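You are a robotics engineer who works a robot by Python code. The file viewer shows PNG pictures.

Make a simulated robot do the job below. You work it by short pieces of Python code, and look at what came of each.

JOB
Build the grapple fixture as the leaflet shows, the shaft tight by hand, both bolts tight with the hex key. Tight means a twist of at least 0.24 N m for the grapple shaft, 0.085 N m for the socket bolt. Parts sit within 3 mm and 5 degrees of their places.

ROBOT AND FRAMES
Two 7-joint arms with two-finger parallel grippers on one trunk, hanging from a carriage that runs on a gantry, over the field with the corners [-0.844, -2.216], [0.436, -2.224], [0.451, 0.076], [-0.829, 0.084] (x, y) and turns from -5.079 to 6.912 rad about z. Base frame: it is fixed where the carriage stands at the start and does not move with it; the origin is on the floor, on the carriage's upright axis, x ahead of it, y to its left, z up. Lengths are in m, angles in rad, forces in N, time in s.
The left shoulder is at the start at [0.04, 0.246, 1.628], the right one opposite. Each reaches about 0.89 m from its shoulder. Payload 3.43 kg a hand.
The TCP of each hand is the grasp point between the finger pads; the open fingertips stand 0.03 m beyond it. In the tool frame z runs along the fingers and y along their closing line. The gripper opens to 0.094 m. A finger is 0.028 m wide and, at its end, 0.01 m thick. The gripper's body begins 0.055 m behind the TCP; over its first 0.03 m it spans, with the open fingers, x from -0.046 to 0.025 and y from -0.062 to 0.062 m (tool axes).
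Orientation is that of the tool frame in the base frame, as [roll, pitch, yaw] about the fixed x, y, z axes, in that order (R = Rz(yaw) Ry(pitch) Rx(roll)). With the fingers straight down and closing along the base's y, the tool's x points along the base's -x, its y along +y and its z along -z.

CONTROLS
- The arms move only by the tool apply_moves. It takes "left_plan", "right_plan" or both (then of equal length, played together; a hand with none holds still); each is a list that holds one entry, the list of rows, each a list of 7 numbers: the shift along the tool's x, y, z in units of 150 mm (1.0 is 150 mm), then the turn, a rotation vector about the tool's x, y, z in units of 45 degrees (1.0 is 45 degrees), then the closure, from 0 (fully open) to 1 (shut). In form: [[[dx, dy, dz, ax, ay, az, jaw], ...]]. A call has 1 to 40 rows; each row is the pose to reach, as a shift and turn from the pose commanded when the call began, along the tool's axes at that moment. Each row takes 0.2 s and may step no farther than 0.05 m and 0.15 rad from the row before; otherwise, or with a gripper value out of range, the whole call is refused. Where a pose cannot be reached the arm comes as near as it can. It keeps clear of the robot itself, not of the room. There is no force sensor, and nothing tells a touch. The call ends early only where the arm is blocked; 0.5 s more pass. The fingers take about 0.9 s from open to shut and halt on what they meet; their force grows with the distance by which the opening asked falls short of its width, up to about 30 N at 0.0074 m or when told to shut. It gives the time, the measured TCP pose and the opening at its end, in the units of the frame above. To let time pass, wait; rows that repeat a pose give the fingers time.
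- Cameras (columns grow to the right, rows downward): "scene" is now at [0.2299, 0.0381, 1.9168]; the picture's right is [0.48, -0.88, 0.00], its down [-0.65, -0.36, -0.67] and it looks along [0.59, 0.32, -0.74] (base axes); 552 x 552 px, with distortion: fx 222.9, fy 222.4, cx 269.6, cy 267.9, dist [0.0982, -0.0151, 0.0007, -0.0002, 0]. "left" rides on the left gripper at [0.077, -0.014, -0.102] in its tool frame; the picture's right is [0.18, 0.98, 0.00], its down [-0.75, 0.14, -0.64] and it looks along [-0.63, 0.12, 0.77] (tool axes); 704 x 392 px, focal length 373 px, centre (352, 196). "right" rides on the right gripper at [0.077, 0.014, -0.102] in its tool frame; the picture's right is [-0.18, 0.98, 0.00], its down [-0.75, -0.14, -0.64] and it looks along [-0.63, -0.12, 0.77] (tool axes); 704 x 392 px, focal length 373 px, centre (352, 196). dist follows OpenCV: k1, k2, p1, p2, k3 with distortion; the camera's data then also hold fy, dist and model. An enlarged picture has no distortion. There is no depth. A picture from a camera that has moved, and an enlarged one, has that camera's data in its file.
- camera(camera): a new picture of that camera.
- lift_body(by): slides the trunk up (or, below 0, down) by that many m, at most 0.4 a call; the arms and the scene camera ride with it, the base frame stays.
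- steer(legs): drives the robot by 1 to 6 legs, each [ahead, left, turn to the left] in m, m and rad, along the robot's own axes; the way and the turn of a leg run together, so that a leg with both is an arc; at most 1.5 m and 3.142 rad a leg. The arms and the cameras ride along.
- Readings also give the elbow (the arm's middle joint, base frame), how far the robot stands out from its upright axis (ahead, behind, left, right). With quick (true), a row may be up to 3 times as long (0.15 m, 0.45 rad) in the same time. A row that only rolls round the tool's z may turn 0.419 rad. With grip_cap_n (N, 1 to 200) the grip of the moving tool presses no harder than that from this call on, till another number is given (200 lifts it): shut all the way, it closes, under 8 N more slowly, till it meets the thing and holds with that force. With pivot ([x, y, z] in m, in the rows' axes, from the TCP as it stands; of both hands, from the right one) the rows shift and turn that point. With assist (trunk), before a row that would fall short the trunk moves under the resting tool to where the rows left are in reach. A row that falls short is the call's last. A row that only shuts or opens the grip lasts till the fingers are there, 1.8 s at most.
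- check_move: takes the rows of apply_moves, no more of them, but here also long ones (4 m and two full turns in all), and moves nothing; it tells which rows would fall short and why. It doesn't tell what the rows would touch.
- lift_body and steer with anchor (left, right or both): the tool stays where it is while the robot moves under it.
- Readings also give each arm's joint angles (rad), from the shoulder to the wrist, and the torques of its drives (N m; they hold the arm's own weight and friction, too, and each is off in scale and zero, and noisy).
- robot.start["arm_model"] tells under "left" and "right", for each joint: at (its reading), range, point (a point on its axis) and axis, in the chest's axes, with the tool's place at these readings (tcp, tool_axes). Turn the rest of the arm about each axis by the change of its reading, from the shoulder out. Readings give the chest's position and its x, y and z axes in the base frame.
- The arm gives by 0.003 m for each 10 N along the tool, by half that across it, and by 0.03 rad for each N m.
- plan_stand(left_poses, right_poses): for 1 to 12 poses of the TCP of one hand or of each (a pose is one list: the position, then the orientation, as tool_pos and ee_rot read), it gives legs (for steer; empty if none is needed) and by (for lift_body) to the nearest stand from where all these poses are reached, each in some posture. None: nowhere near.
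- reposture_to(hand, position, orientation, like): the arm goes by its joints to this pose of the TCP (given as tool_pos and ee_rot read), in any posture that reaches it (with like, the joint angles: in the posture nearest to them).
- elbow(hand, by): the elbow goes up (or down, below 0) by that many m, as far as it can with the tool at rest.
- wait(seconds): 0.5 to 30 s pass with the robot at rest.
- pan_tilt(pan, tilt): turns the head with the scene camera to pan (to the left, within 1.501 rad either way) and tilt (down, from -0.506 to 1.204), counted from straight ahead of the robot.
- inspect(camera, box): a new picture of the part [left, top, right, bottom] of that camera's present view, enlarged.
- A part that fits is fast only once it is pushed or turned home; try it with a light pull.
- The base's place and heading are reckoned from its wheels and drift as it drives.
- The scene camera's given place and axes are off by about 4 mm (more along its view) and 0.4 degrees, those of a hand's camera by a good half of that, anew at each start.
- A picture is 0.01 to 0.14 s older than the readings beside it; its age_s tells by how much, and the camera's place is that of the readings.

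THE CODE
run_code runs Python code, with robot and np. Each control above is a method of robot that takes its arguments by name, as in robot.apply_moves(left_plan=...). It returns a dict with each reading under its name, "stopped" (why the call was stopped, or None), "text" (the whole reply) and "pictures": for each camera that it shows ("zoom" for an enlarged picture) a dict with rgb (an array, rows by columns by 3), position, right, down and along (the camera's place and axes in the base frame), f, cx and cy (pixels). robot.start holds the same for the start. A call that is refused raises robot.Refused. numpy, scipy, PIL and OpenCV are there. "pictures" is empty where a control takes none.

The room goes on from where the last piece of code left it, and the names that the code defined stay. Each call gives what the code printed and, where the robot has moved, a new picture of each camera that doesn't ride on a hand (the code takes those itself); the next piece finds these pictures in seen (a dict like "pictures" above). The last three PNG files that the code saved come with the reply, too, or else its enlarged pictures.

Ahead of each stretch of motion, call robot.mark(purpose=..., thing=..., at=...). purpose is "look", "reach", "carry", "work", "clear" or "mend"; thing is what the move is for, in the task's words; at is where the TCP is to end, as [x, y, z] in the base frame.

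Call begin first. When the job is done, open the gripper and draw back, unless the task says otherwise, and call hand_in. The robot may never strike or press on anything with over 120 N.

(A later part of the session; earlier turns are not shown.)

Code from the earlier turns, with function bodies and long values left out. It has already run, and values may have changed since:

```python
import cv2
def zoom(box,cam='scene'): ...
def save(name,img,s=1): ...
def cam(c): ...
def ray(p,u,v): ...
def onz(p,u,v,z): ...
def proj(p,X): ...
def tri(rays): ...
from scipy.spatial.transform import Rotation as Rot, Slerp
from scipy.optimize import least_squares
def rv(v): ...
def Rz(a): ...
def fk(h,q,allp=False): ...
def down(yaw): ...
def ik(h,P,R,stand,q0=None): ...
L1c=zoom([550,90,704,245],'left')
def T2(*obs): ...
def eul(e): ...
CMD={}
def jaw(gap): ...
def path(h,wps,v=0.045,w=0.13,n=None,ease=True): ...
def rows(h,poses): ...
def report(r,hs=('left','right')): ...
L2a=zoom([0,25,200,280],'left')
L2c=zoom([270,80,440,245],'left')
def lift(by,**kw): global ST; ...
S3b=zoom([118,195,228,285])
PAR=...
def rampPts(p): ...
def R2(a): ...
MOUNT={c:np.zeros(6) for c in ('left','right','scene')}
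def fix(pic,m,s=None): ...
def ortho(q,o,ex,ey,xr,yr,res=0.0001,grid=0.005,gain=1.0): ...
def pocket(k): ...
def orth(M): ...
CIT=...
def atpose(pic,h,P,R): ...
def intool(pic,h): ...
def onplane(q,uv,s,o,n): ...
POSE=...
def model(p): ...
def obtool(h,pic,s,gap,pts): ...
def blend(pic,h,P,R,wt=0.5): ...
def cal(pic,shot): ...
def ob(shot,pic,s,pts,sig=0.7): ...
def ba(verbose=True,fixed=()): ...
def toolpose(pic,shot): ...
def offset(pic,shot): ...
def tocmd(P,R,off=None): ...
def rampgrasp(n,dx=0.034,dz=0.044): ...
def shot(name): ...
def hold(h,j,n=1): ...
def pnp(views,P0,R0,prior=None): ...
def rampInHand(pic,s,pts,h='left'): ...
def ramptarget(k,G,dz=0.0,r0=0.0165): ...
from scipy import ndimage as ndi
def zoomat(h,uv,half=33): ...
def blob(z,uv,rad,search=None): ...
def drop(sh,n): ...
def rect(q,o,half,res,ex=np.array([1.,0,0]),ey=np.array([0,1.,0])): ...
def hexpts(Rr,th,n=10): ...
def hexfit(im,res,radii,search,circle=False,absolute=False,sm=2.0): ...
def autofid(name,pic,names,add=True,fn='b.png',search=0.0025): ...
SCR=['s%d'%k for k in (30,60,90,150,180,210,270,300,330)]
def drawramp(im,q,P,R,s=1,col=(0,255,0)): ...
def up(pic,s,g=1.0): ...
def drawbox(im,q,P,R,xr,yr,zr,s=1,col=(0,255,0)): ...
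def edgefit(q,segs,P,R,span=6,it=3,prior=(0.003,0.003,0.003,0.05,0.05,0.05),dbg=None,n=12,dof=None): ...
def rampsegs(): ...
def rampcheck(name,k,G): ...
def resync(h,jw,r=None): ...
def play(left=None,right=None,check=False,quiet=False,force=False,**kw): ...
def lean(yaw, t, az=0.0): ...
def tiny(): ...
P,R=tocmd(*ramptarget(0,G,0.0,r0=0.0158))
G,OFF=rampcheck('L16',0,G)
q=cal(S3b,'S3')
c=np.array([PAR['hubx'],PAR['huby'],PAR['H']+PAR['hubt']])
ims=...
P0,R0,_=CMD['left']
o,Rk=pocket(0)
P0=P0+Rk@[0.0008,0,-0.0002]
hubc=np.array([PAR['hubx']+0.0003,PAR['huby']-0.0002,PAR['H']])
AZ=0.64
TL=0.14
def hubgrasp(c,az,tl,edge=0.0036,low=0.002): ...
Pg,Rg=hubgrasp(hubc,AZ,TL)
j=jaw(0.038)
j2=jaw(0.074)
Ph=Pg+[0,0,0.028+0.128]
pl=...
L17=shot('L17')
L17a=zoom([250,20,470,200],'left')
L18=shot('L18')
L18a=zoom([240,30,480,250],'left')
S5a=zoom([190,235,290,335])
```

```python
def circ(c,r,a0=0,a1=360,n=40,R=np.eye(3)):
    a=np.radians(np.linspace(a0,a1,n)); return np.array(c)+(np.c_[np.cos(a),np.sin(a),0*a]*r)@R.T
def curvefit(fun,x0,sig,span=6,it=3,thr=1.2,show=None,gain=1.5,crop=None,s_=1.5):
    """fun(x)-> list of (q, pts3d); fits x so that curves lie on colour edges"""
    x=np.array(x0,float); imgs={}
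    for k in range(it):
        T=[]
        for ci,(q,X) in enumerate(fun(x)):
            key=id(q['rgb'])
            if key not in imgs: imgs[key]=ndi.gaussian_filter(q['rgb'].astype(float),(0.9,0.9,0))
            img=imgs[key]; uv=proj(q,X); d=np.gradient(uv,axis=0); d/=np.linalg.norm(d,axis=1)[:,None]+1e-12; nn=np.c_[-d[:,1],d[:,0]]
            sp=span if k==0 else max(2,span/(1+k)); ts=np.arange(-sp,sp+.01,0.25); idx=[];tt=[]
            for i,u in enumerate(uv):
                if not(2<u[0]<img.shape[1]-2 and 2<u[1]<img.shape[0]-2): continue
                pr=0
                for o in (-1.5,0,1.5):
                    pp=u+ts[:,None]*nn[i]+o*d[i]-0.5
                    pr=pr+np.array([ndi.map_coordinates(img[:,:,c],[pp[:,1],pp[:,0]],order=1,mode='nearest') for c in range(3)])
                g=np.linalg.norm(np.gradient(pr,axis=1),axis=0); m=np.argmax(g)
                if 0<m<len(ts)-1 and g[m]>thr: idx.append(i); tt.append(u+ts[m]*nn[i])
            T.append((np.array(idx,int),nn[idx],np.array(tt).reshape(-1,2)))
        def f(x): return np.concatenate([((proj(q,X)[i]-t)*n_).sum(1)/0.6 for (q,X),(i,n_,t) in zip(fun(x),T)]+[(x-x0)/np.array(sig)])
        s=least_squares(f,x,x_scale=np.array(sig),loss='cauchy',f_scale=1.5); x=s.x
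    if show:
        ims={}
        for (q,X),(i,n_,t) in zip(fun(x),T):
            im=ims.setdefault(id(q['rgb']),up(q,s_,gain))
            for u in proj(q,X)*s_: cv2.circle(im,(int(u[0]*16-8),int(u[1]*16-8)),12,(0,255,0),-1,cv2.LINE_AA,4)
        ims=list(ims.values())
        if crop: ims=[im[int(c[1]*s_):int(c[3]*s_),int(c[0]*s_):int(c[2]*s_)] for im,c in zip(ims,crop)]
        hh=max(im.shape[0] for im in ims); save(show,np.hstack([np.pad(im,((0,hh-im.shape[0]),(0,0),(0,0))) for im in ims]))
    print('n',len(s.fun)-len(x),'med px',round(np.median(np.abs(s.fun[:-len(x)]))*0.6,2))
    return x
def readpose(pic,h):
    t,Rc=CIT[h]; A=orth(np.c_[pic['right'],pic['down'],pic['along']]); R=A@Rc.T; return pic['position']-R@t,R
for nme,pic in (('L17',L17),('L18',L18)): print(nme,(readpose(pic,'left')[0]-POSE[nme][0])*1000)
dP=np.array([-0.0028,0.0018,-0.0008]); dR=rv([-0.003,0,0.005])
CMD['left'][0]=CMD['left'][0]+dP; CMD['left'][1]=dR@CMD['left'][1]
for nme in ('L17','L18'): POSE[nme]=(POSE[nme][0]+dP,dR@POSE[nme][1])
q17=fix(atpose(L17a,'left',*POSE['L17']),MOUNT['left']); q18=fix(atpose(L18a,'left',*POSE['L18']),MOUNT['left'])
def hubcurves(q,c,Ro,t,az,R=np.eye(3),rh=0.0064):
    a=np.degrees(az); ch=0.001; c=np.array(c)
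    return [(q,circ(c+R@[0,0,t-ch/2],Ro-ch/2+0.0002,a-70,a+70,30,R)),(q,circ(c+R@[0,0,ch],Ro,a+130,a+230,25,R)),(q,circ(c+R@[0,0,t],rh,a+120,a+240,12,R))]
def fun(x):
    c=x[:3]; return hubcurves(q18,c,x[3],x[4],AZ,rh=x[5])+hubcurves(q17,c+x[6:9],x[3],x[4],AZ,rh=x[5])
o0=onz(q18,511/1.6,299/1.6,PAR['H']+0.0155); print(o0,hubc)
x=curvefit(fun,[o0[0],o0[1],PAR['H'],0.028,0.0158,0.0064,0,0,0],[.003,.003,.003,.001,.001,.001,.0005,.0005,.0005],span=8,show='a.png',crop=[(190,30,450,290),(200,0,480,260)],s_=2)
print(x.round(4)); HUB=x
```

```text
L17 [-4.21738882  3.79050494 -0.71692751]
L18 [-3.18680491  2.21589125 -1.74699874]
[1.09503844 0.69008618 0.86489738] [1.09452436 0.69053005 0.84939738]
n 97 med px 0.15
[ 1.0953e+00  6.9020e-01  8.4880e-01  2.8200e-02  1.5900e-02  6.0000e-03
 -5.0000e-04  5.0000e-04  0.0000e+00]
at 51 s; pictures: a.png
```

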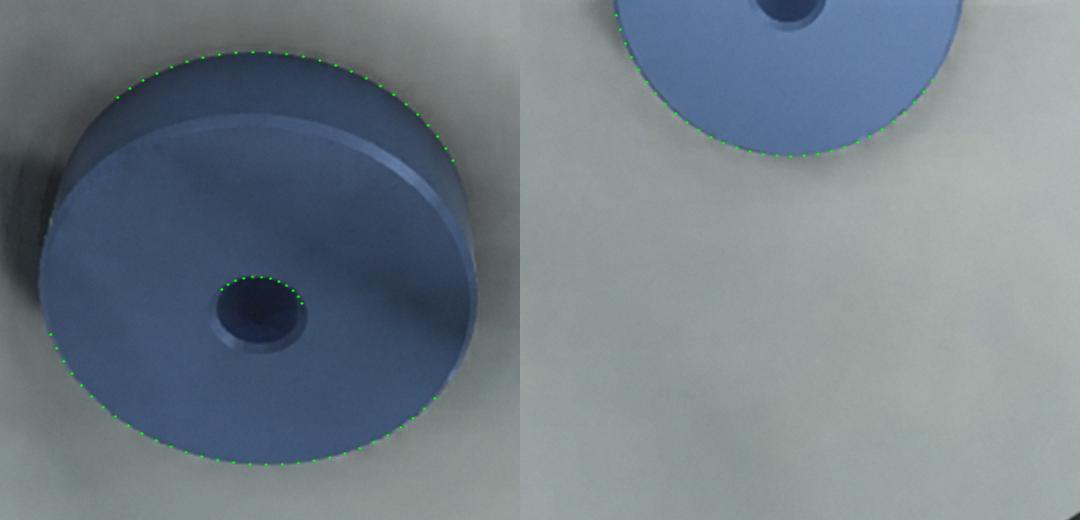

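```python
hubc=np.array([1.0950,0.6900,0.8495])
Pg,Rg=hubgrasp(hubc,AZ,TL,edge=0.0040,low=0.0016); print(Pg,Pg-CMD['left'][0])
robot.mark(purpose='reach',thing='hub',at=Pg.tolist())
j2=jaw(0.068)
play([(Pg+[0,0,0.015],Rg,j2),(Pg+[0,0,0.005],Rg,j2),(Pg,Rg,j2),(Pg,Rg,j2),(Pg,Rg,1.0)],grip_cap_n=15)
L19=shot('L19'); L19a=zoom([240,70,480,260],'left')
def hubInHand(z,Gh,span=8,show='a.png'):
    q=intool(z,'left'); c0,R0=Gh
    def fun(x):
        R=rv(x[3:6])@R0
        c=x[:3]; 
        return [(q,circ(c+R@[0,0,0.0155],0.0277,-32,32,20,R)),(q,circ(c+R@[0,0,0.001],0.028,135,228,25,R)),(q,circ(c+R@[0,0,0.016],0.006,120,240,12,R)),(q,circ(c+R@[0,0,0.015],0.028,140,225,25,R))]
    x=curvefit(fun,np.r_[c0,0,0,0],[.003,.003,.003,.03,.03,1e-5],span=span,show=show,s_=1.6)
    R=rv(x[3:6])@R0; print('hub in hand',(x[:3]*1000).round(2),'tilt',(Rot.from_matrix(R@np.diag([-1,1,-1])).as_rotvec()*1000).round(1)); return x[:3],R
Gh=(Rg.T@(hubc-Pg),Rg.T@R2(AZ)); print(Gh[0]*1000)
Gh=hubInHand(L19a,Gh)
```

```text
[1.08388995 0.68172808 0.88273217] [ 0.00359648 -0.00209117 -0.02749738]
left cmd [1.0839 0.6817 0.8827] read-cmd mm [-1.6  1.9 -1.4] mrad [-5. -0. -1.] gap 0.0552 
   q [0.621, 0.653, 0.824, 0.609, 0.353, -1.323, -0.363] tau [13.74, 16.61, -0.09, 8.5, -0.23, 0.18, -0.03] elbow [0.7893, 0.4401, 1.1359]
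t 52.6 stopped None chest [0.439, 0.069, 1.3323]
[-9.07843208e+00  1.24088577e-13  3.48398811e+01]
n 76 med px 0.16
hub in hand [-9.33  0.11 34.52] tilt [ -5.4 136.8  -0.4]
at 53 s; pictures: scene, a.png
```

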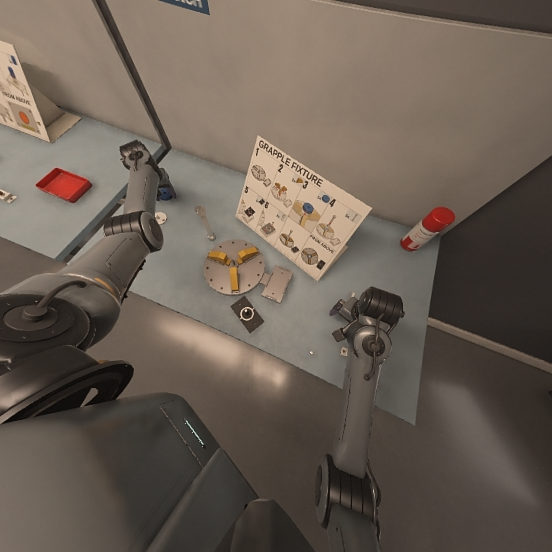

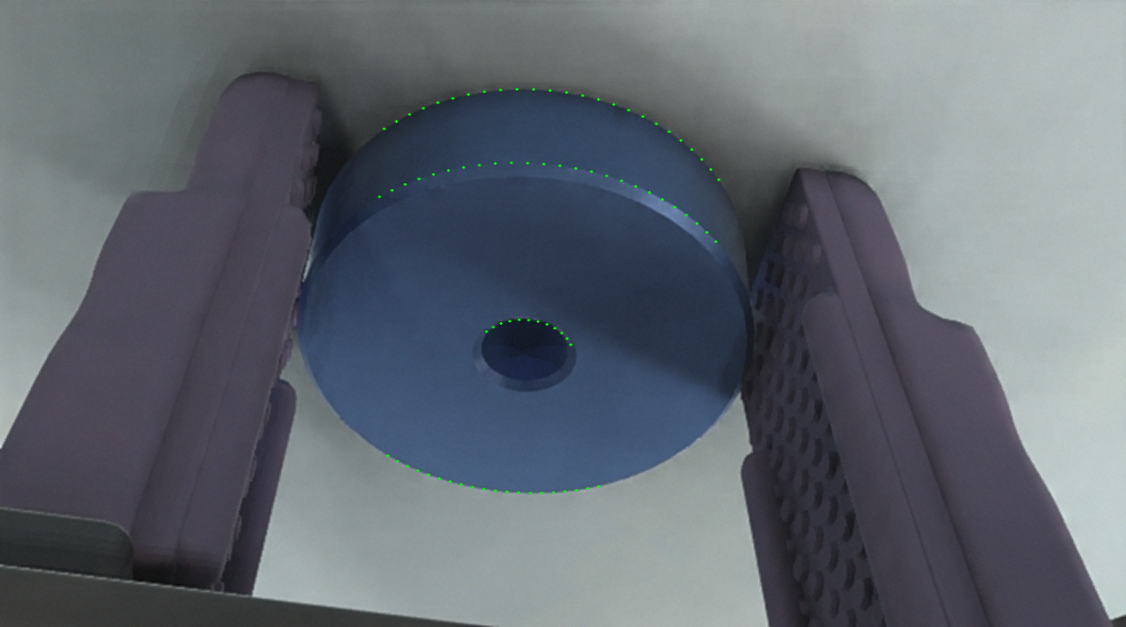

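```python
def hubtarget(Gh,dz):
    az=PAR['bphi']-np.pi/3
    R=R2(az)@Gh[1].T; c=np.array([PAR['bx'],PAR['by'],PAR['H']+0.020+dz]); return c-R@Gh[0],R
P,R=hubtarget(Gh,0.052); print(P)
robot.mark(purpose='carry',thing='hub',at=hubtarget(Gh,0.010)[0].tolist())
lift(0.28)
L20=shot('L20'); L20a=zoom([240,70,480,260],'left')
Gh=hubInHand(L20a,Gh,span=5,show=None)
P,R=hubtarget(Gh,0.052)
pl=path('left',[([0.95,0.56,1.12],None,None),([0.875,0.42,1.06],None,None),(P+[-0.006,0.015,0.04],R,None),(P,R,None)],v=0.045)
print([(p.round(3),round(np.hypot(p[0]-PAR['shx'],p[1]-PAR['shy']),3)) for p,_,_ in pl])
play(pl)
L21=shot('L21'); L21a=zoom([240,70,480,260],'left'); Gh=hubInHand(L21a,Gh,span=5,show=None)
autofid('L21',L21,SCR+['hF','hN']); ba(['H','bx','by','bphi']); OFF=offset(L21,'L21')
save('a.png',L21['rgb'],1.6)
```

```text
[0.896542   0.2742089  0.95432391]
left cmd [1.0839 0.6817 1.1627] read-cmd mm [-1.9  2.4 -1.6] mrad [-7.  1.  1.] gap 0.0552 
   q [0.616, 0.649, 0.82, 0.628, 0.36, -1.337, -0.365] tau [14.94, 17.63, -0.82, 9.39, -0.06, 0.01, 0.0] elbow [0.793, 0.4388, 1.4081]
right cmd [ 0.8558 -0.1367  1.2106] read-cmd mm [-1.7  1.8 -0.5] mrad [0. 2. 0.] gap 0.094 
   q [0.26, -0.082, -0.476, 1.698, 0.122, -1.969, 0.368] tau [13.48, -8.3, -0.46, 8.85, 0.0, -0.2, -0.09] elbow [0.5119, -0.1768, 1.2894]
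t 56.6 stopped None chest [0.4375, 0.0683, 1.6062]
n 78 med px 0.05
hub in hand [-9.35  0.15 34.54] tilt [ -5.4 137.   -0.4]
[(array([1.064, 0.668, 1.159]), np.float64(0.259)), (array([1.029, 0.642, 1.15 ]), np.float64(0.225)), (array([0.997, 0.613, 1.14 ]), np.float64(0.194)), (array([0.969, 0.584, 1.129]), np.float64(0.165)), (array([0.944, 0.552, 1.117]), np.float64(0.14)), (array([0.919, 0.518, 1.103]), np.float64(0.121)), (array([0.895, 0.483, 1.088]), np.float64(0.113)), (array([0.879, 0.446, 1.072]), np.float64(0.113)), (array([0.875, 0.408, 1.055]), np.float64(0.114)), (array([0.878, 0.365, 1.039]), np.float64(0.123)), (array([0.884, 0.322, 1.02 ]), np.float64(0.143)), (array([0.89 , 0.291, 0.997]), np.float64(0.162)), (array([0.894, 0.278, 0.97 ]), np.float64(0.17)), (array([0.897, 0.274, 0.954]), np.float64(0.172))]
left cmd [0.8965 0.2742 0.9543] read-cmd mm [-2.2  1.6 -2.1] mrad [-2. -2.  3.] gap 0.0552 
   q [-0.068, -0.215, 0.393, 1.431, 0.51, -1.103, -0.031] tau [8.0, -0.22, -1.05, 8.96, -0.13, -0.01, -0.03] elbow [0.5456, 0.2255, 1.2749]
t 59.9 stopped None chest [0.4374, 0.0686, 1.6095]
n 79 med px 0.22
hub in hand [-9.37  0.1  34.49] tilt [ -4.8 138.2  -0.3]
s30 0.95 [0.4  2.05 2.3 ] | s60 0.93 [0.15 1.8  2.3 ] | s210 1.0 [1.   1.05 2.3 ] | s270 0.14 [-1.2  0.8  2.2] | s300 0.2 [-2.25 -2.5   2.2 ] | s330 0.59 [1.  2.4 2.2] | 
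H 0.8496(0.6), bx 0.9087(0.3), by 0.2811(0.3), bphi 1.5639(1.4)
left [-0.6 -1.9 -1.6 -3.4  0.4 -3.1]; right [-0. -0. -0.  0.  0. -0.]; scene [ 1.9 -0.7 -2.7  2.9  4.8 -4. ]; 
L12 [ 0.2 -0.3  0.1 -0.1  0.2  1. ]; L13 [ 0.7  0.1 -0.   0.8 -0.3 -0.9]; L15 [-0.1  0.3 -0.3 -0.6  0.4  1.3]; L16 [-0.4  0.2 -0.5 -0.4  0.3  0.4]; L21 [-0.1 -0.8 -0.9 -0.7  0.4 -0.4]; 
rms 0.63 [('T', 'g502f+', array([-0.6, -2.2])), ('L6', 'hF', array([1.8, 1.1]))]
true-cmd [-1.  -0.8 -2.3] [-2.8  0.2  1.3]
at 60 s; pictures: scene, b.png, a.png
```

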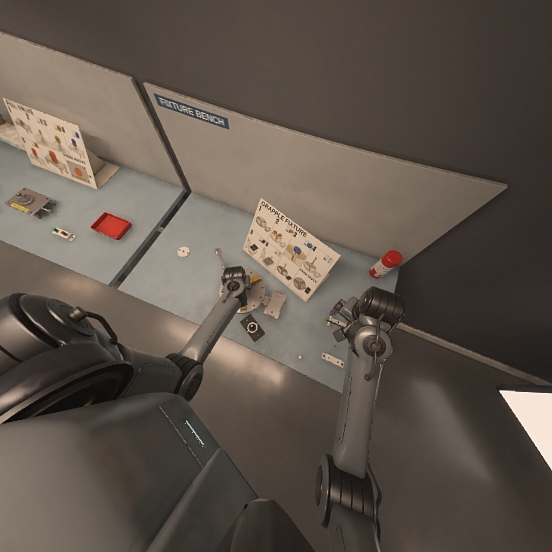

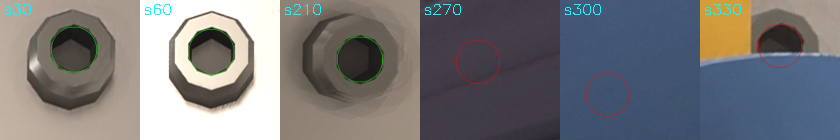

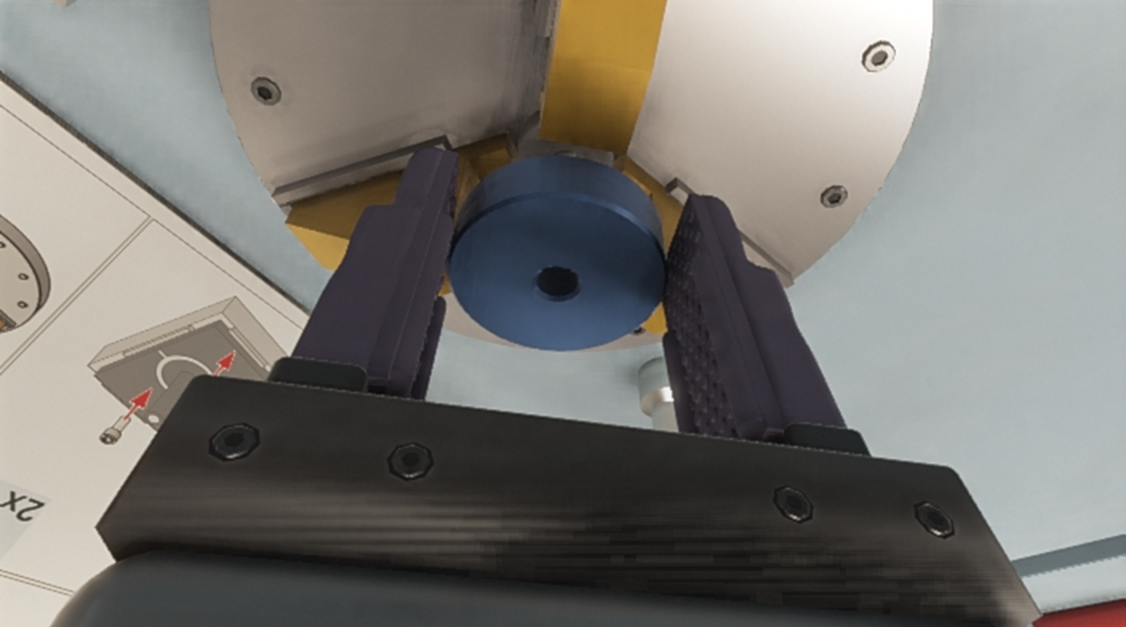

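```python
ob('S5',S5a,1.8,dict(s30=(171,328),s60=(207,447),s90=(309,530),s150=(583,500),s180=(673,398),s210=(696,274),s270=(550,92),s300=(422,75),s330=(297,117),stud=(421,254),hN=(821,584),hF=(913,378),post=(550,752),ph1=(489,688),ph2=(637,883),pc1R=(538,606),pc1L=(395,711),pc2R=(734,862),pc2L=(591,976)))
ba(['hstud','px','py','pp','pt','pl','pw','ph']); OFF=offset(L21,'L21')
q=cal(S5a,'S5'); rp=rampPts(PAR); RP={}
for k in range(3):
    o,Rk=pocket(k)
    def fun(x):
        R=Rk@R2(x[2]); P=o+Rk@[x[0],x[1],0]
        return [(q,np.linspace(P+R@rp[a],P+R@rp[b],14)[2:-2]) for a,b in (('topF-','topF+'),('topF-','topB-'),('topF+','topB+'),('topB-','tail-'),('topB+','tail+'),('tail-','tail+'))]
    x=curvefit(fun,[0.016,0,0],[.002,.002,.02],span=3); RP[k]=x; print(k,(x*1000).round(2))
q=cal(L21,'L21'); z=zoom([320,40,440,120],'left'); q=cal(z,'L21'); o,Rk=pocket(1)
def fun(x):
    R=Rk@R2(x[2]); P=o+Rk@[x[0],x[1],0]
    return [(q,np.linspace(P+R@rp[a],P+R@rp[b],14)[2:-2]) for a,b in (('topF-','topF+'),('topF-','topB-'),('topF+','topB+'))]
print((curvefit(fun,RP[1],[.002,.002,.02],span=8,show='a.png',s_=1)*1000).round(2))
P,R=tocmd(*hubtarget(Gh,0.052)); print((P-CMD['left'][0])*1000,Rot.from_matrix(R@CMD['left'][1].T).as_rotvec()*1000)
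```

```text
hstud 0.0405(0.4), px 0.7707(0.5), py 0.1661(0.4), pp 1.0704(2.8), pt 0.0060(1.6), pl 0.0559(0.2), pw 0.0299(0.2), ph 0.0457(1.1)
left [-0.6 -1.9 -1.6 -3.4  0.4 -3.1]; right [ 0.  0. -0. -0. -0. -0.]; scene [ 1.8 -1.  -2.9  2.6  5.  -4. ]; 
L13 [ 0.7  0.1 -0.   0.8 -0.3 -0.9]; L15 [-0.1  0.3 -0.3 -0.6  0.4  1.3]; L16 [-0.4  0.2 -0.5 -0.4  0.3  0.4]; L21 [-0.1 -0.8 -0.9 -0.7  0.4 -0.4]; S5 [ 0.2 -0.1  0.  -0.2 -0.1 -0. ]; 
rms 0.62 [('T', 'g502f+', array([-0.6, -2.2])), ('L6', 'hF', array([1.8, 1. ]))]
true-cmd [-1.  -0.8 -2.3] [-2.8  0.2  1.3]
n 60 med px 0.19
0 [16.13 -0.22  0.6 ]
n 59 med px 0.25
1 [16.38  0.13 -5.36]
n 60 med px 0.2
2 [16.23  0.37 -4.75]
n 30 med px 0.58
[16.16 -0.03 -4.59]
[0.87585113 0.85251386 2.44538588] [ 3.86017647 -0.91037494 -1.24102231]
at 60 s; pictures: a.png
```

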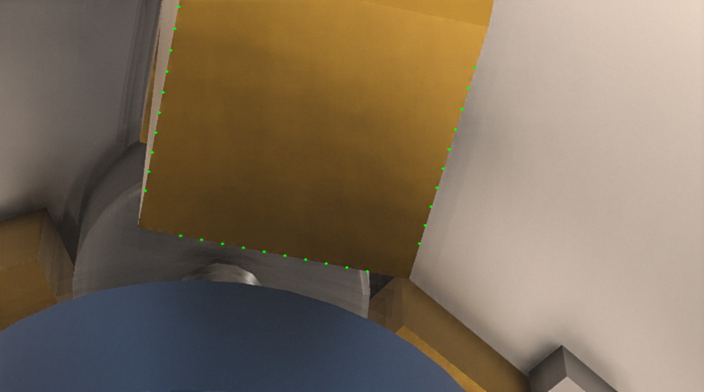

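```python
def hubdown(zs): return [tocmd(*hubtarget(Gh,z))+(1.0,) for z in zs]
play(hubdown([0.0495,0.046,0.042,0.038,0.035]))
def hubcheck(name):
    global Gh,OFF
    pic=shot(name); z=zoom([240,70,480,260],'left'); Gh=hubInHand(z,Gh,span=5,show=None)
    autofid(name,pic,SCR+['hF','hN'],fn=None); ba(False); OFF=offset(pic,name)
    Pt,Rt=toolpose(pic,name); print('hub rel base',((Pt+Rt@Gh[0]-pocket(0)[0])*1000).round(2),'axis',(Rt@Gh[1][:,2]*1000).round(1))
    save('a.png',up(z,1.3,1.3))
hubcheck('L22')
```

```text
left cmd [0.8974 0.275  0.9398] read-cmd mm [-2.2  1.4 -1.3] mrad [-6. -2.  4.] gap 0.0552 
   q [-0.049, -0.216, 0.426, 1.375, 0.471, -1.061, -0.017] tau [8.55, 0.15, -1.06, 8.98, -0.09, 0.15, 0.01] elbow [0.5507, 0.2261, 1.2727]
t 61.1 stopped None chest [0.4374, 0.0685, 1.6095]
n 67 med px 0.19
hub in hand [-9.34  0.12 34.4 ] tilt [ -6.2 136.1  -0.4]
s30 0.95 [0.75 2.15 2.3 ] | s60 0.94 [0.55 1.85 2.3 ] | s210 1.0 [0.85 1.2  2.3 ] | s270 0.13 [-1.85  1.85  2.3 ] | s300 0.93 [1.65 2.   2.3 ] | s330 0.37 [1.7 2.2 2.2] | 
true-cmd [-1.1  0.2 -1.6] [-5.7  1.1  2.8]
hub rel base [-0.2   0.81 35.59] axis [-1.e-01  6.e-01  1.e+03]
at 61 s; pictures: scene, a.png
```

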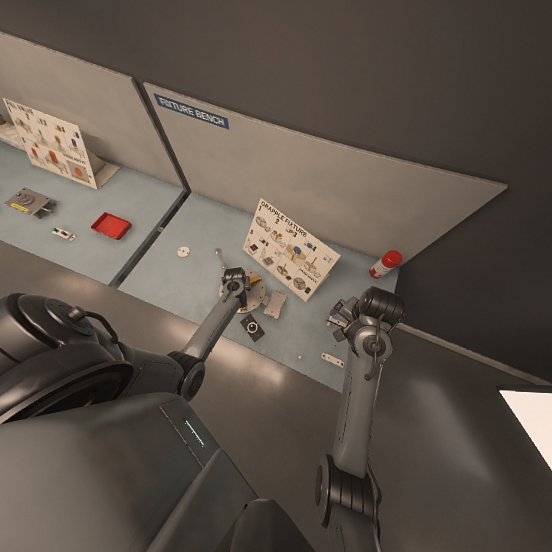

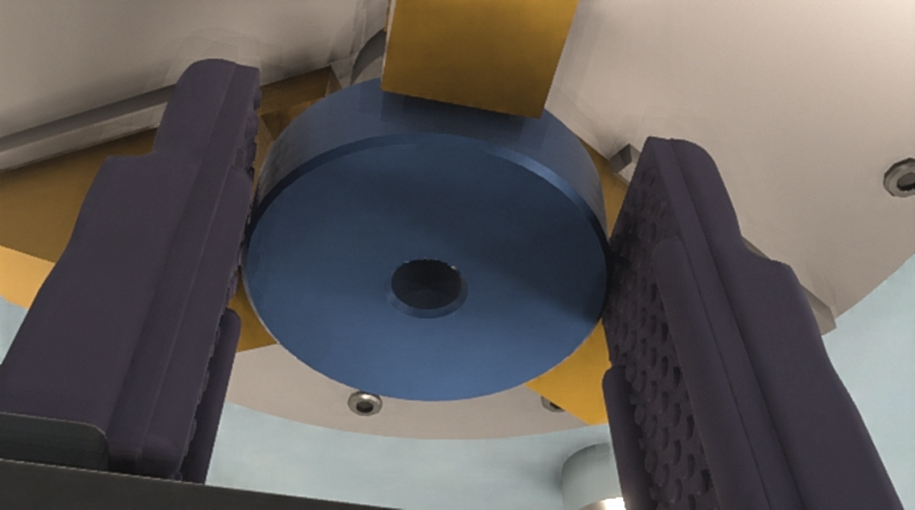

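```python
play(hubdown([0.031,0.025,0.019,0.014,0.0115,0.0102]))
hubcheck('L23')
```

```text
left cmd [0.8976 0.2742 0.9144] read-cmd mm [-1.6  1.1 -1.1] mrad [ 2.  4. -1.] gap 0.0552 
   q [-0.012, -0.206, 0.452, 1.262, 0.431, -0.988, 0.005] tau [9.19, 0.75, -1.62, 8.31, -0.15, 0.17, -0.05] elbow [0.5635, 0.2223, 1.2744]
t 62.5 stopped None chest [0.4374, 0.0686, 1.6095]
n 51 med px 0.32
hub in hand [-1.030e+01 -1.000e-02  3.549e+01] tilt [-18.2 127.4  -1.3]
s30 0.93 [0.55 2.1  2.4 ] | s60 0.96 [0.2 1.6 2.3] | s210 1.0 [1.35 0.5  2.3 ] | s270 0.17 [-0.85 -0.65  2.2 ] | s300 0.93 [2.15 2.   2.3 ] | s330 0.2 [-0.55 -0.8   2.3 ] | 
true-cmd [-0.9 -0.2 -1.1] [-0.5  3.3 -1.6]
hub rel base [1.24 0.11 9.62] axis [ 4.000e-01 -1.970e+01  9.998e+02]
at 62 s; pictures: scene, a.png
```

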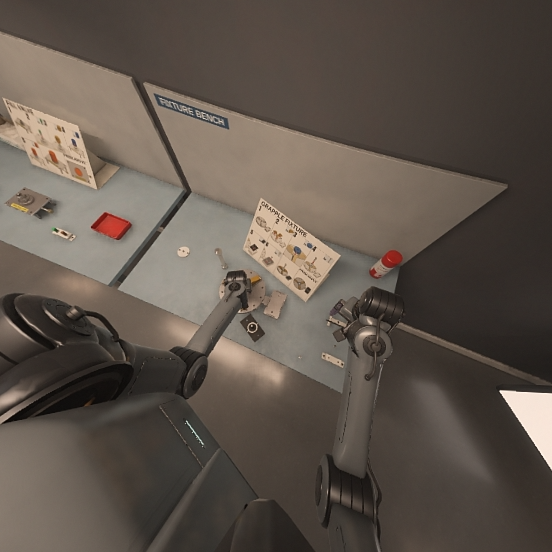

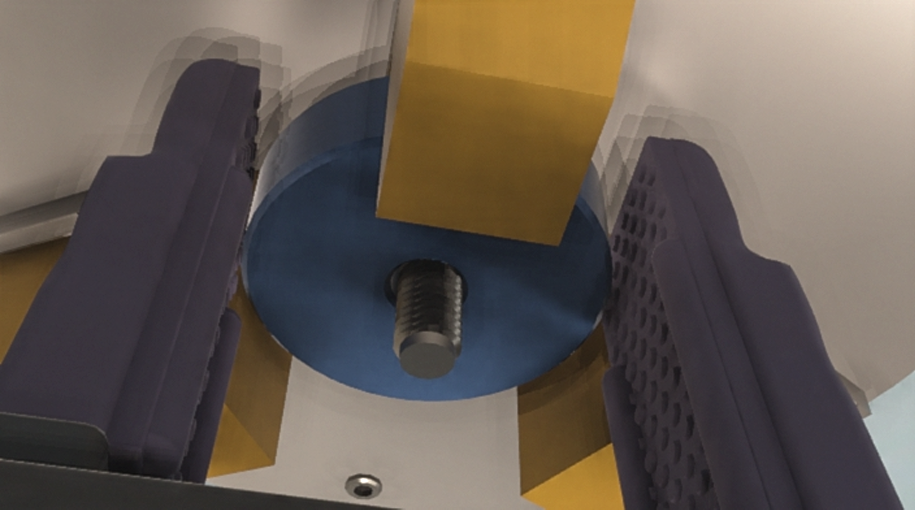

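```python
def side(q,c,xr,zr,res,gain=1.4,grid=0.005):
    d=np.array(c)-q['position']; d[2]=0; d/=np.linalg.norm(d); ex=np.array([d[1],-d[0],0])
    return ortho(q,c,ex,np.array([0,0,1.]),xr,zr,res=res,gain=gain,grid=grid)
c=np.array([PAR['shx'],PAR['shy'],PAR['H']]); print(c,PAR['shh'])
ims=[side(cal(L1c,'L1'),c,(-0.025,0.025),(-0.02,0.2),0.0002,grid=0.01),side(cal(L2a,'L2'),c,(-0.025,0.025),(-0.02,0.2),0.0002,grid=0.01),side(cal(S3b,'S3'),c,(-0.025,0.025),(-0.02,0.2),0.0002,grid=0.01)]
z=zoomat('left',proj(cal(cam('left'),'L23'),pocket(0)[0]+[0,0,0.033])[0]); L23z=z
im=side(cal(z,'L23'),pocket(0)[0],(-0.01,0.01),(0.01,0.054),0.00004,grid=0.002,gain=1.8)
ims.append(cv2.resize(im,(im.shape[1],ims[0].shape[0])))
save('a.png',np.hstack(ims))
```

```text
[0.98849251 0.41997795 0.84993006] 0.1794629139828033
at 62 s; pictures: a.png
```

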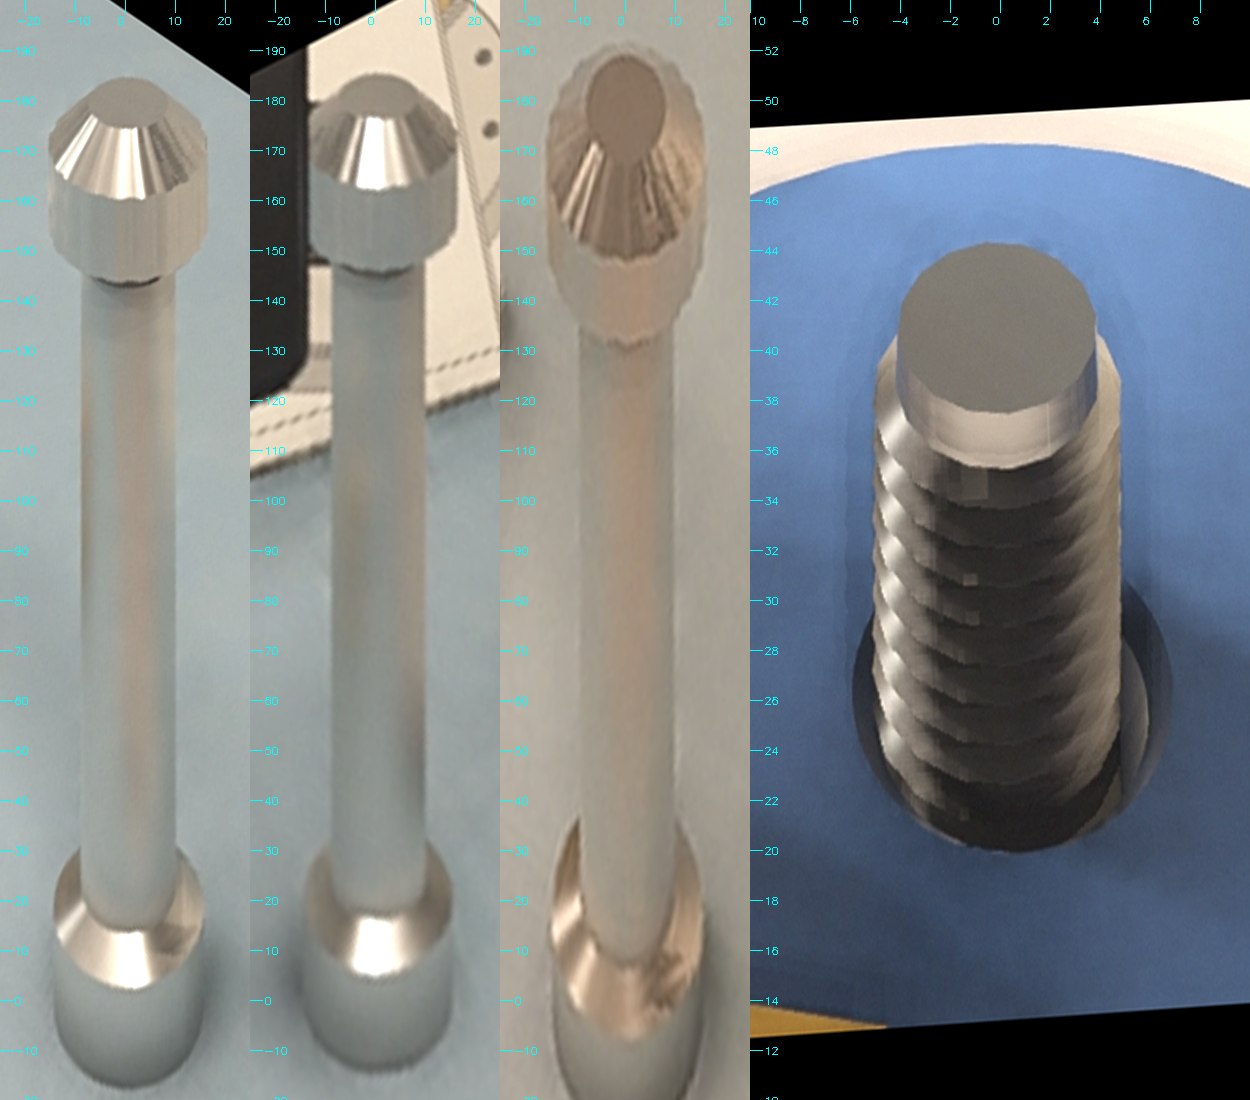

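```python
P0,R0,_=CMD['left']; j=jaw(0.064); j2=jaw(0.048)
OFF1=(np.array([-0.001,0.0,-0.0012]),rv([-0.002,0.001,0]))
YS=3.15
Pg,Rg=tocmd(np.array([PAR['shx'],PAR['shy'],PAR['H']+0.179]),down(YS),off=OFF1); print(Pg)
a=hold('left',j)+[(P0+[0,0,dz],R0,j) for dz in (0.012,0.032)]
sv=CMD['left']; CMD['left']=list(a[-1])
b=path('left',[(P0+[0,0.002,0.075],lean(0.75,0.1,0.52),j),([0.91,0.31,1.055],down(1.5),j),([0.955,0.385,1.082],down(2.4),j2),(Pg+[-0.001,-0.002,0.04],down(YS-0.12),j2),(Pg,Rg,j2)],w=0.145); CMD['left']=sv
pl=a+b
print([(p.round(3),round(np.hypot(p[0]-PAR['shx'],p[1]-PAR['shy']),3)) for p,_,_ in pl[4::2]])
robot.mark(purpose='reach',thing='grapple shaft',at=Pg.tolist())
play(pl)
L24=shot('L24'); L24a=zoom([240,0,480,240],'left'); save('a.png',up(L24a,2,1.3)[:,400:1000])
```

```text
[0.98949251 0.41997795 1.03013006]
[(array([0.898, 0.276, 0.987]), np.float64(0.17)), (array([0.9  , 0.284, 1.019]), np.float64(0.163)), (array([0.905, 0.298, 1.043]), np.float64(0.148)), (array([0.912, 0.315, 1.059]), np.float64(0.13)), (array([0.925, 0.339, 1.07 ]), np.float64(0.103)), (array([0.941, 0.365, 1.079]), np.float64(0.072)), (array([0.957, 0.387, 1.082]), np.float64(0.046)), (array([0.975, 0.405, 1.079]), np.float64(0.02)), (array([0.988, 0.417, 1.071]), np.float64(0.003)), (array([0.989, 0.42 , 1.03 ]), np.float64(0.001))]
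left cmd [0.9895 0.42   1.0301] read-cmd mm [-1.   1.2 -0. ] mrad [-4.  3. -0.] gap 0.0484 
   q [0.379, 0.038, 0.724, 1.127, 1.049, -1.316, 1.768] tau [14.07, 7.22, -1.9, 8.45, -0.02, -0.01, -0.06] elbow [0.7106, 0.2671, 1.3048]
t 68.1 stopped None chest [0.4373, 0.0682, 1.6105]
at 68 s; pictures: scene, a.png
```

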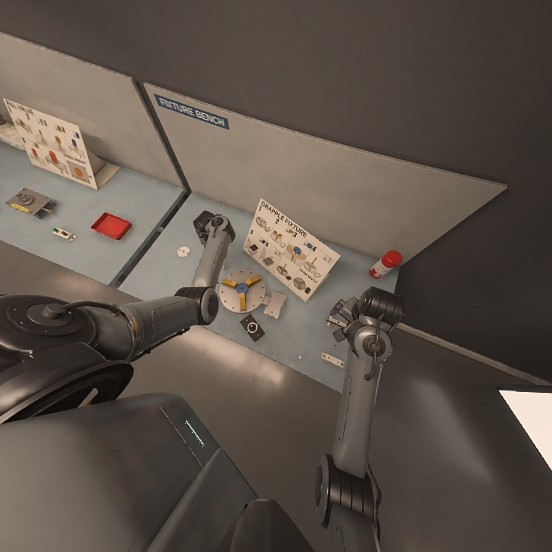

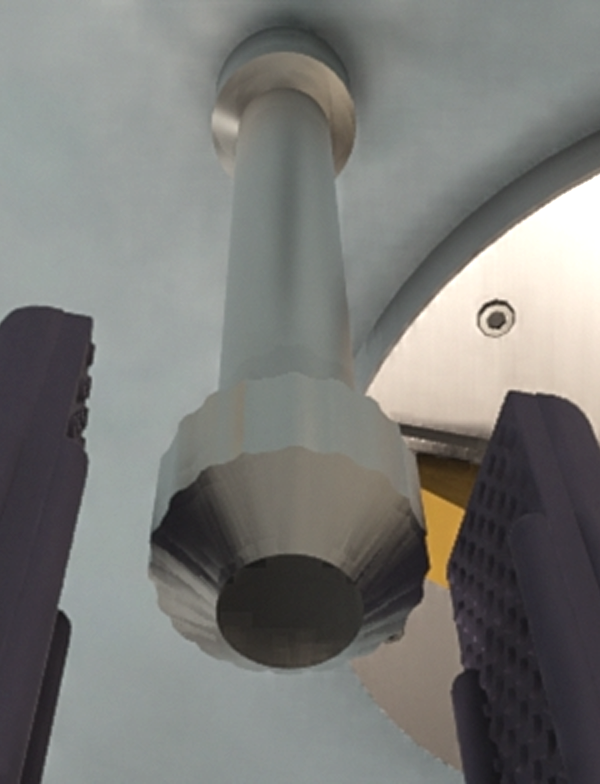

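```python
def shaftInHand(z,Gs,span=8,show='a.png',free=False):
    q=intool(z,'left'); F0,T0=Gs   # foot centre, top centre in the tool frame
    def fun(x):
        F=F0+[x[0],x[1],x[4]]; T=T0+[x[2],x[3],x[4]]; ax=(T-F)/np.linalg.norm(T-F)
        ex=np.array([1.,0,0]); ex=ex-ax*(ex@ax); ex/=np.linalg.norm(ex); R=np.c_[ex,np.cross(ax,ex),ax]
        return [(q,circ(T,x[5],0,350,36,R)),(q,circ(F+ax*0.0003,0.015,-45,65,20,R)),(q,circ(F+ax*x[6],0.015,-115,135,40,R))]
    x0=np.array([0,0,0,0,0,SH[0],SH[1]])
    x=curvefit(fun,x0,[.003,.003,.003,.003,.002]+([.0003,.002] if free else [1e-6,1e-6]),span=span,show=show,s_=1.6,crop=[(200,0,500,392)])
    if free: SH[:]=x[5:7]
    F=F0+[x[0],x[1],x[4]]; T=T0+[x[2],x[3],x[4]]; print('foot',(F*1000).round(2),'top',(T*1000).round(2),SH); return F,T
SH=np.array([0.008,0.018])
Gs=shaftInHand(L24a,(np.array([0,0,0.179]),np.array([0,0,-0.001])),free=True)
autofid('L24',L24,SCR,fn=None); ba(False); OFF=offset(L24,'L24')
Pt,Rt=toolpose(L24,'L24'); print(Pt+Rt@Gs[0],Pt+Rt@Gs[1])
```

```text
n 94 med px 0.14
foot [ -1.03   0.55 180.09] top [-1.58  1.03  0.09] [0.00797629 0.02002519]
s30 0.29 [-0.65  0.65  2.2 ] | s60 0.24 [ 2.45 -2.4   2.2 ] | s90 0.11 [ 2.5 -2.5  2.3] | s150 0.82 [0.05 0.8  2.3 ] | s180 0.82 [0.05 0.8  2.3 ] | s210 0.88 [0.05 0.8  2.3 ] | s270 0.92 [-0.05  0.8   2.3 ] | s300 0.9 [-0.15  0.85  2.3 ] | s330 0.87 [-0.25  0.9   2.3 ] | 
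true-cmd [-0.1  0.3 -0.4] [-3.2  1.7 -1.2]
[0.98827388 0.41949225 0.84969357] [0.98786344 0.41921551 1.02969436]
at 68 s; pictures: a.png
```

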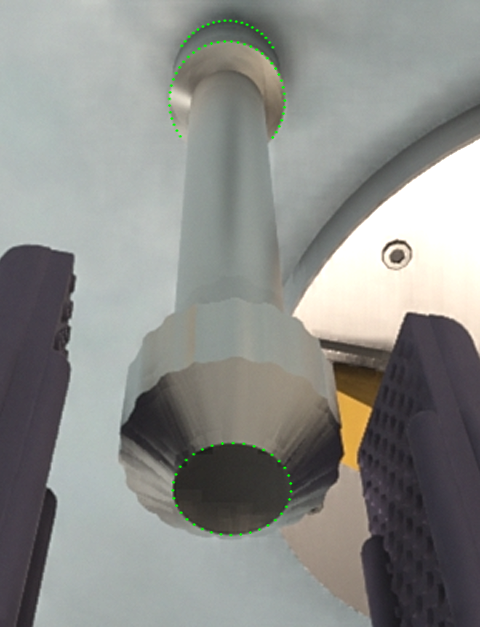

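```python
P0,R0,_=CMD['left']; P1=P0+R0@[-0.0014,0.0009,0]; R1=R0@rv([0.0027,0.003,0])
play([(P1,R1,jaw(0.044)),(P1,R1,1.0)],grip_cap_n=20)
L25=shot('L25'); z=zoom([240,0,480,240],'left'); Gs=shaftInHand(z,(np.array([0,0,0.180]),np.array([0,0,0.0])),show=None)
def shafttarget(Gs,dz,yaw):
    F,T=Gs; ax=(F-T)/np.linalg.norm(F-T)
    R=down(yaw)@rv(np.cross(ax,[0,0,1.])); return pocket(0)[0]+[0,0,dz]-R@F,R
for Y in (4.3,4.1,3.9,3.7):
    P,R=tocmd(*shafttarget(Gs,0.052,Y),off=OFF1)
    pl=path('left',[(P1+[0,0,0.03],None,None),(P1+[-0.01,-0.015,0.07],down(YS+0.2*(Y-YS)),None),(P+[0.02,0.035,0.012],down(YS+0.7*(Y-YS)),None),(P,R,None)],v=0.035,w=0.14)
    if play(pl,check=True): break
print([(p-[0,0,0.18]).round(3) for p,_,_ in pl]); tiny()
```

```text
left cmd [0.9881 0.4191 1.0301] read-cmd mm [-2.2  1.8 -1.9] mrad [-1. -3. -1.] gap 0.0305 
   q [0.37, 0.026, 0.731, 1.147, 1.045, -1.309, 1.765] tau [14.26, 6.85, -1.57, 8.39, -0.15, -0.03, -0.02] elbow [0.7039, 0.2641, 1.3032]
t 69.3 stopped None chest [0.4373, 0.0682, 1.6105]
n 93 med px 0.14
foot [-9.0000e-02  3.5000e-01  1.7978e+02] top [ 0.69  0.05 -0.22] [0.00797629 0.02002519]
11 rows: every row is in reach
[array([0.988, 0.419, 0.869]), array([0.986, 0.416, 0.898]), array([0.979, 0.405, 0.919]), array([0.97 , 0.39 , 0.925]), array([0.958, 0.369, 0.93 ]), array([0.946, 0.346, 0.933]), array([0.934, 0.324, 0.935]), array([0.925, 0.308, 0.934]), array([0.917, 0.294, 0.93 ]), array([0.912, 0.285, 0.925]), array([0.909, 0.281, 0.923])]
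at 69 s; pictures: scene, t.png
```

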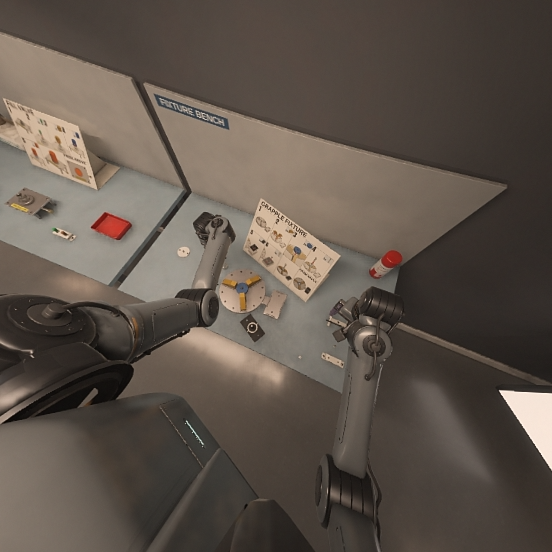

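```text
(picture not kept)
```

```python
Y=4.1
P,R=tocmd(*shafttarget(Gs,0.052,Y),off=OFF1)
pl=path('left',[(P1+[0,0,0.03],None,None),(P1+[-0.01,-0.015,0.07],down(YS+0.2*(Y-YS)),None),(P+[0.02,0.035,0.012],down(YS+0.7*(Y-YS)),None),(P,R,None)],v=0.035,w=0.14)
robot.mark(purpose='carry',thing='grapple shaft',at=(P-[0,0,0.013]).tolist())
play(pl)
def shaftcheck(name,show='a.png'):
    global Gs,OFF
    pic=shot(name); z=zoom([240,0,480,240],'left'); Gs=shaftInHand(z,Gs,span=4,show=show)
    autofid(name,pic,SCR+['hF','hN'],fn=None); ba(False); OFF=offset(pic,name)
    Pt,Rt=toolpose(pic,name); o=pocket(0)[0]; print('foot rel base',((Pt+Rt@Gs[0]-o)*1000).round(2),'top',((Pt+Rt@Gs[1]-o)*1000).round(2))
    return pic
L26=shaftcheck('L26'); save('b.png',L26['rgb'],1.3)
```

```text
left cmd [0.9092 0.2808 1.1029] read-cmd mm [-1.7  0.8 -0.7] mrad [-3. -2.  4.] gap 0.0305 
   q [1.499, -0.344, 2.332, 1.808, 0.806, -0.236, 1.487] tau [19.12, 0.16, -6.53, 1.75, -0.08, -0.11, -0.05] elbow [0.8317, 0.089, 1.5653]
t 73.4 stopped None chest [0.4372, 0.0681, 1.6102]
n 92 med px 0.21
foot [ -0.4    1.19 179.54] top [ 0.92 -0.04 -0.46] [0.00797629 0.02002519]
s90 0.81 [-0.8   0.45  2.3 ] | s150 0.16 [2.25 2.4  2.2 ] | s180 0.89 [-0.5  0.3  2.3] | s210 0.88 [-0.4  0.3  2.3] | hF 0.95 [-0.5   0.45  3.3 ] | hN 0.36 [0.2  0.85 3.3 ] | 
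true-cmd [ 0.1 -0.1 -0.4] [-2.2 -1.7  1.6]
foot rel base [ 2.07 -0.93 53.08] top [1.1400e+00 8.0000e-02 2.3308e+02]
at 73 s; pictures: scene, a.png, b.png
```

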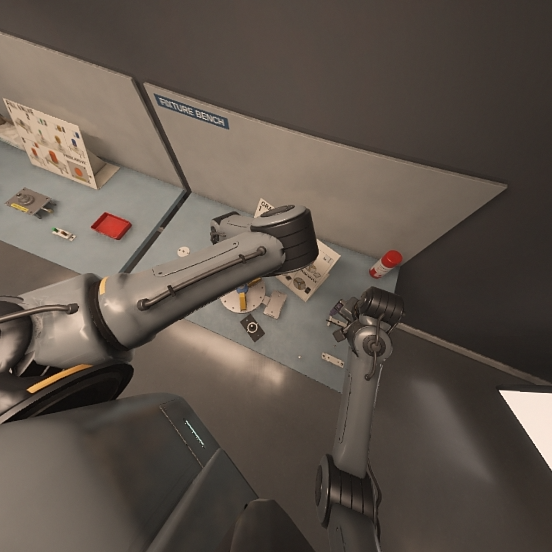

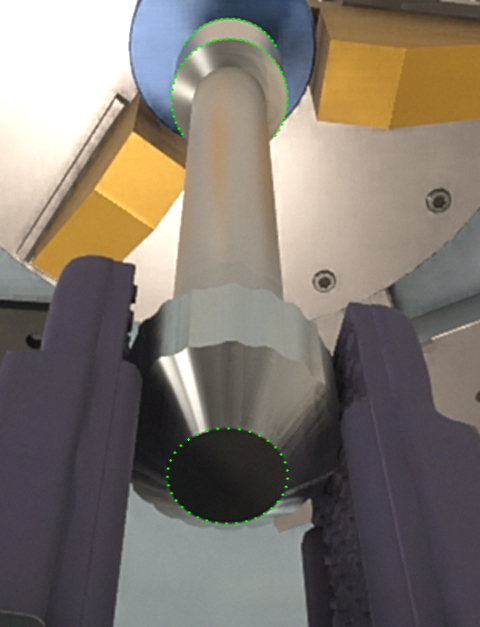

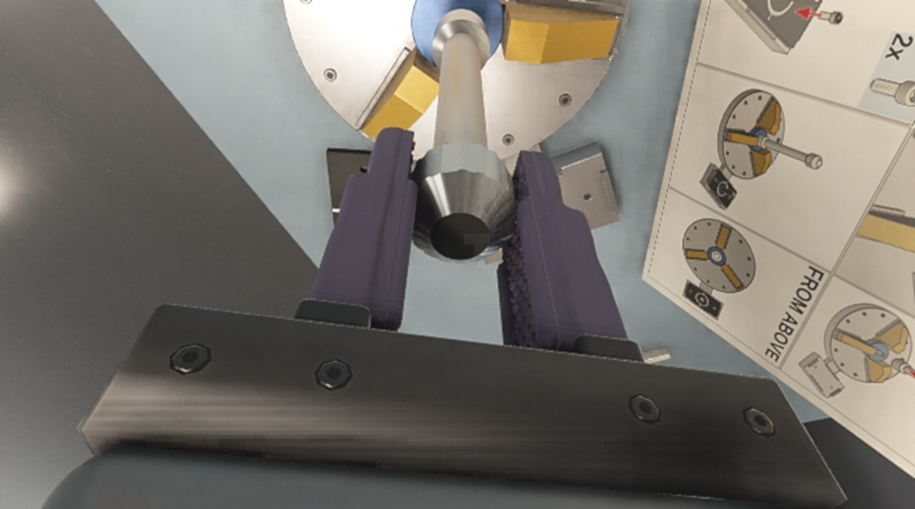

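```python
def shaftdown(zs,Y): return [tocmd(*shafttarget(Gs,z,Y))+(1.0,) for z in zs]
play(shaftdown([0.049,0.045,0.043],Y))
L27=shaftcheck('L27')
r=robot.check_move(left_plan=[[[0,0,0,0,0,0.4/(np.pi/4),1]]]); print(r.keys(),r['text'])
```

```text
left cmd [0.9081 0.2807 1.0928] read-cmd mm [-1.6  0.2 -0.1] mrad [-0. -2.  4.] gap 0.0305 
   q [1.477, -0.344, 2.339, 1.784, 0.785, -0.234, 1.506] tau [19.68, 0.3, -6.44, 1.66, -0.17, -0.09, 0.03] elbow [0.8314, 0.0854, 1.5595]
t 74.2 stopped None chest [0.4372, 0.0681, 1.6102]
n 93 med px 0.24
foot [ -0.4    1.21 179.44] top [ 1.01 -0.06 -0.56] [0.00797629 0.02002519]
s90 0.83 [-0.5   1.45  2.3 ] | s150 0.18 [0.35 0.9  2.4 ] | s180 0.84 [-0.45  1.4   2.3 ] | s210 0.9 [-0.4  1.4  2.3] | hF 0.95 [-0.45  1.6   3.2 ] | hN 0.29 [-2.35  1.75  3.5 ] | 
true-cmd [-0.5 -0.  -0.5] [-1.9 -2.7  2.8]
foot rel base [-0.41  0.07 43.03] top [-5.7000e-01  1.2000e-01  2.2304e+02]
dict_keys(['stopped', 'text', 'every row is in reach', 'pictures']) every row is in reach
at 74 s; pictures: scene, a.png
```

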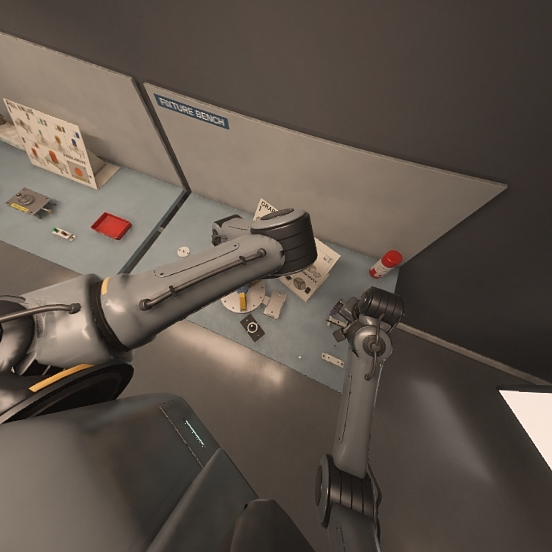

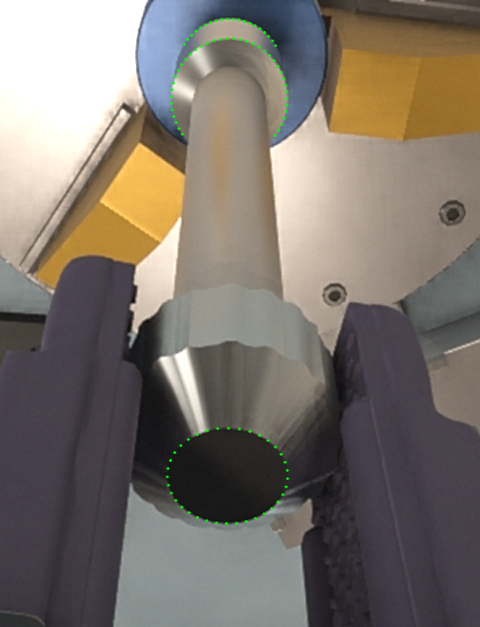

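```python
play(shaftdown([0.041,0.039,0.0372],Y))
L28=shaftcheck('L28')
```

```text
left cmd [0.9086 0.2806 1.087 ] read-cmd mm [-2.5  0.3 -2.2] mrad [-4. -4.  6.] gap 0.0305 
   q [1.463, -0.339, 2.344, 1.766, 0.777, -0.236, 1.515] tau [19.3, 0.51, -6.45, 1.62, -0.2, -0.13, 0.03] elbow [0.8298, 0.0908, 1.5539]
t 75.1 stopped None chest [0.4372, 0.0681, 1.6102]
n 93 med px 0.24
foot [ -0.44   1.27 179.54] top [ 0.95 -0.01 -0.46] [0.00797629 0.02002519]
s60 0.59 [-0.85  1.1   2.3 ] | s90 0.83 [-1.   1.   2.3] | s150 0.19 [-2.    0.55  2.2 ] | s180 0.86 [-0.95  0.7   2.3 ] | s210 0.89 [-0.85  0.7   2.3 ] | hF 0.94 [-1.05  0.85  3.2 ] | hN 0.28 [-2.35 -1.85  3.4 ] | 
true-cmd [-0.6 -0.3 -0.9] [-1.6 -3.3  3.3]
foot rel base [ 0.11 -0.38 36.66] top [-3.0000e-02 -4.6000e-01  2.1667e+02]
at 75 s; pictures: scene, a.png
```

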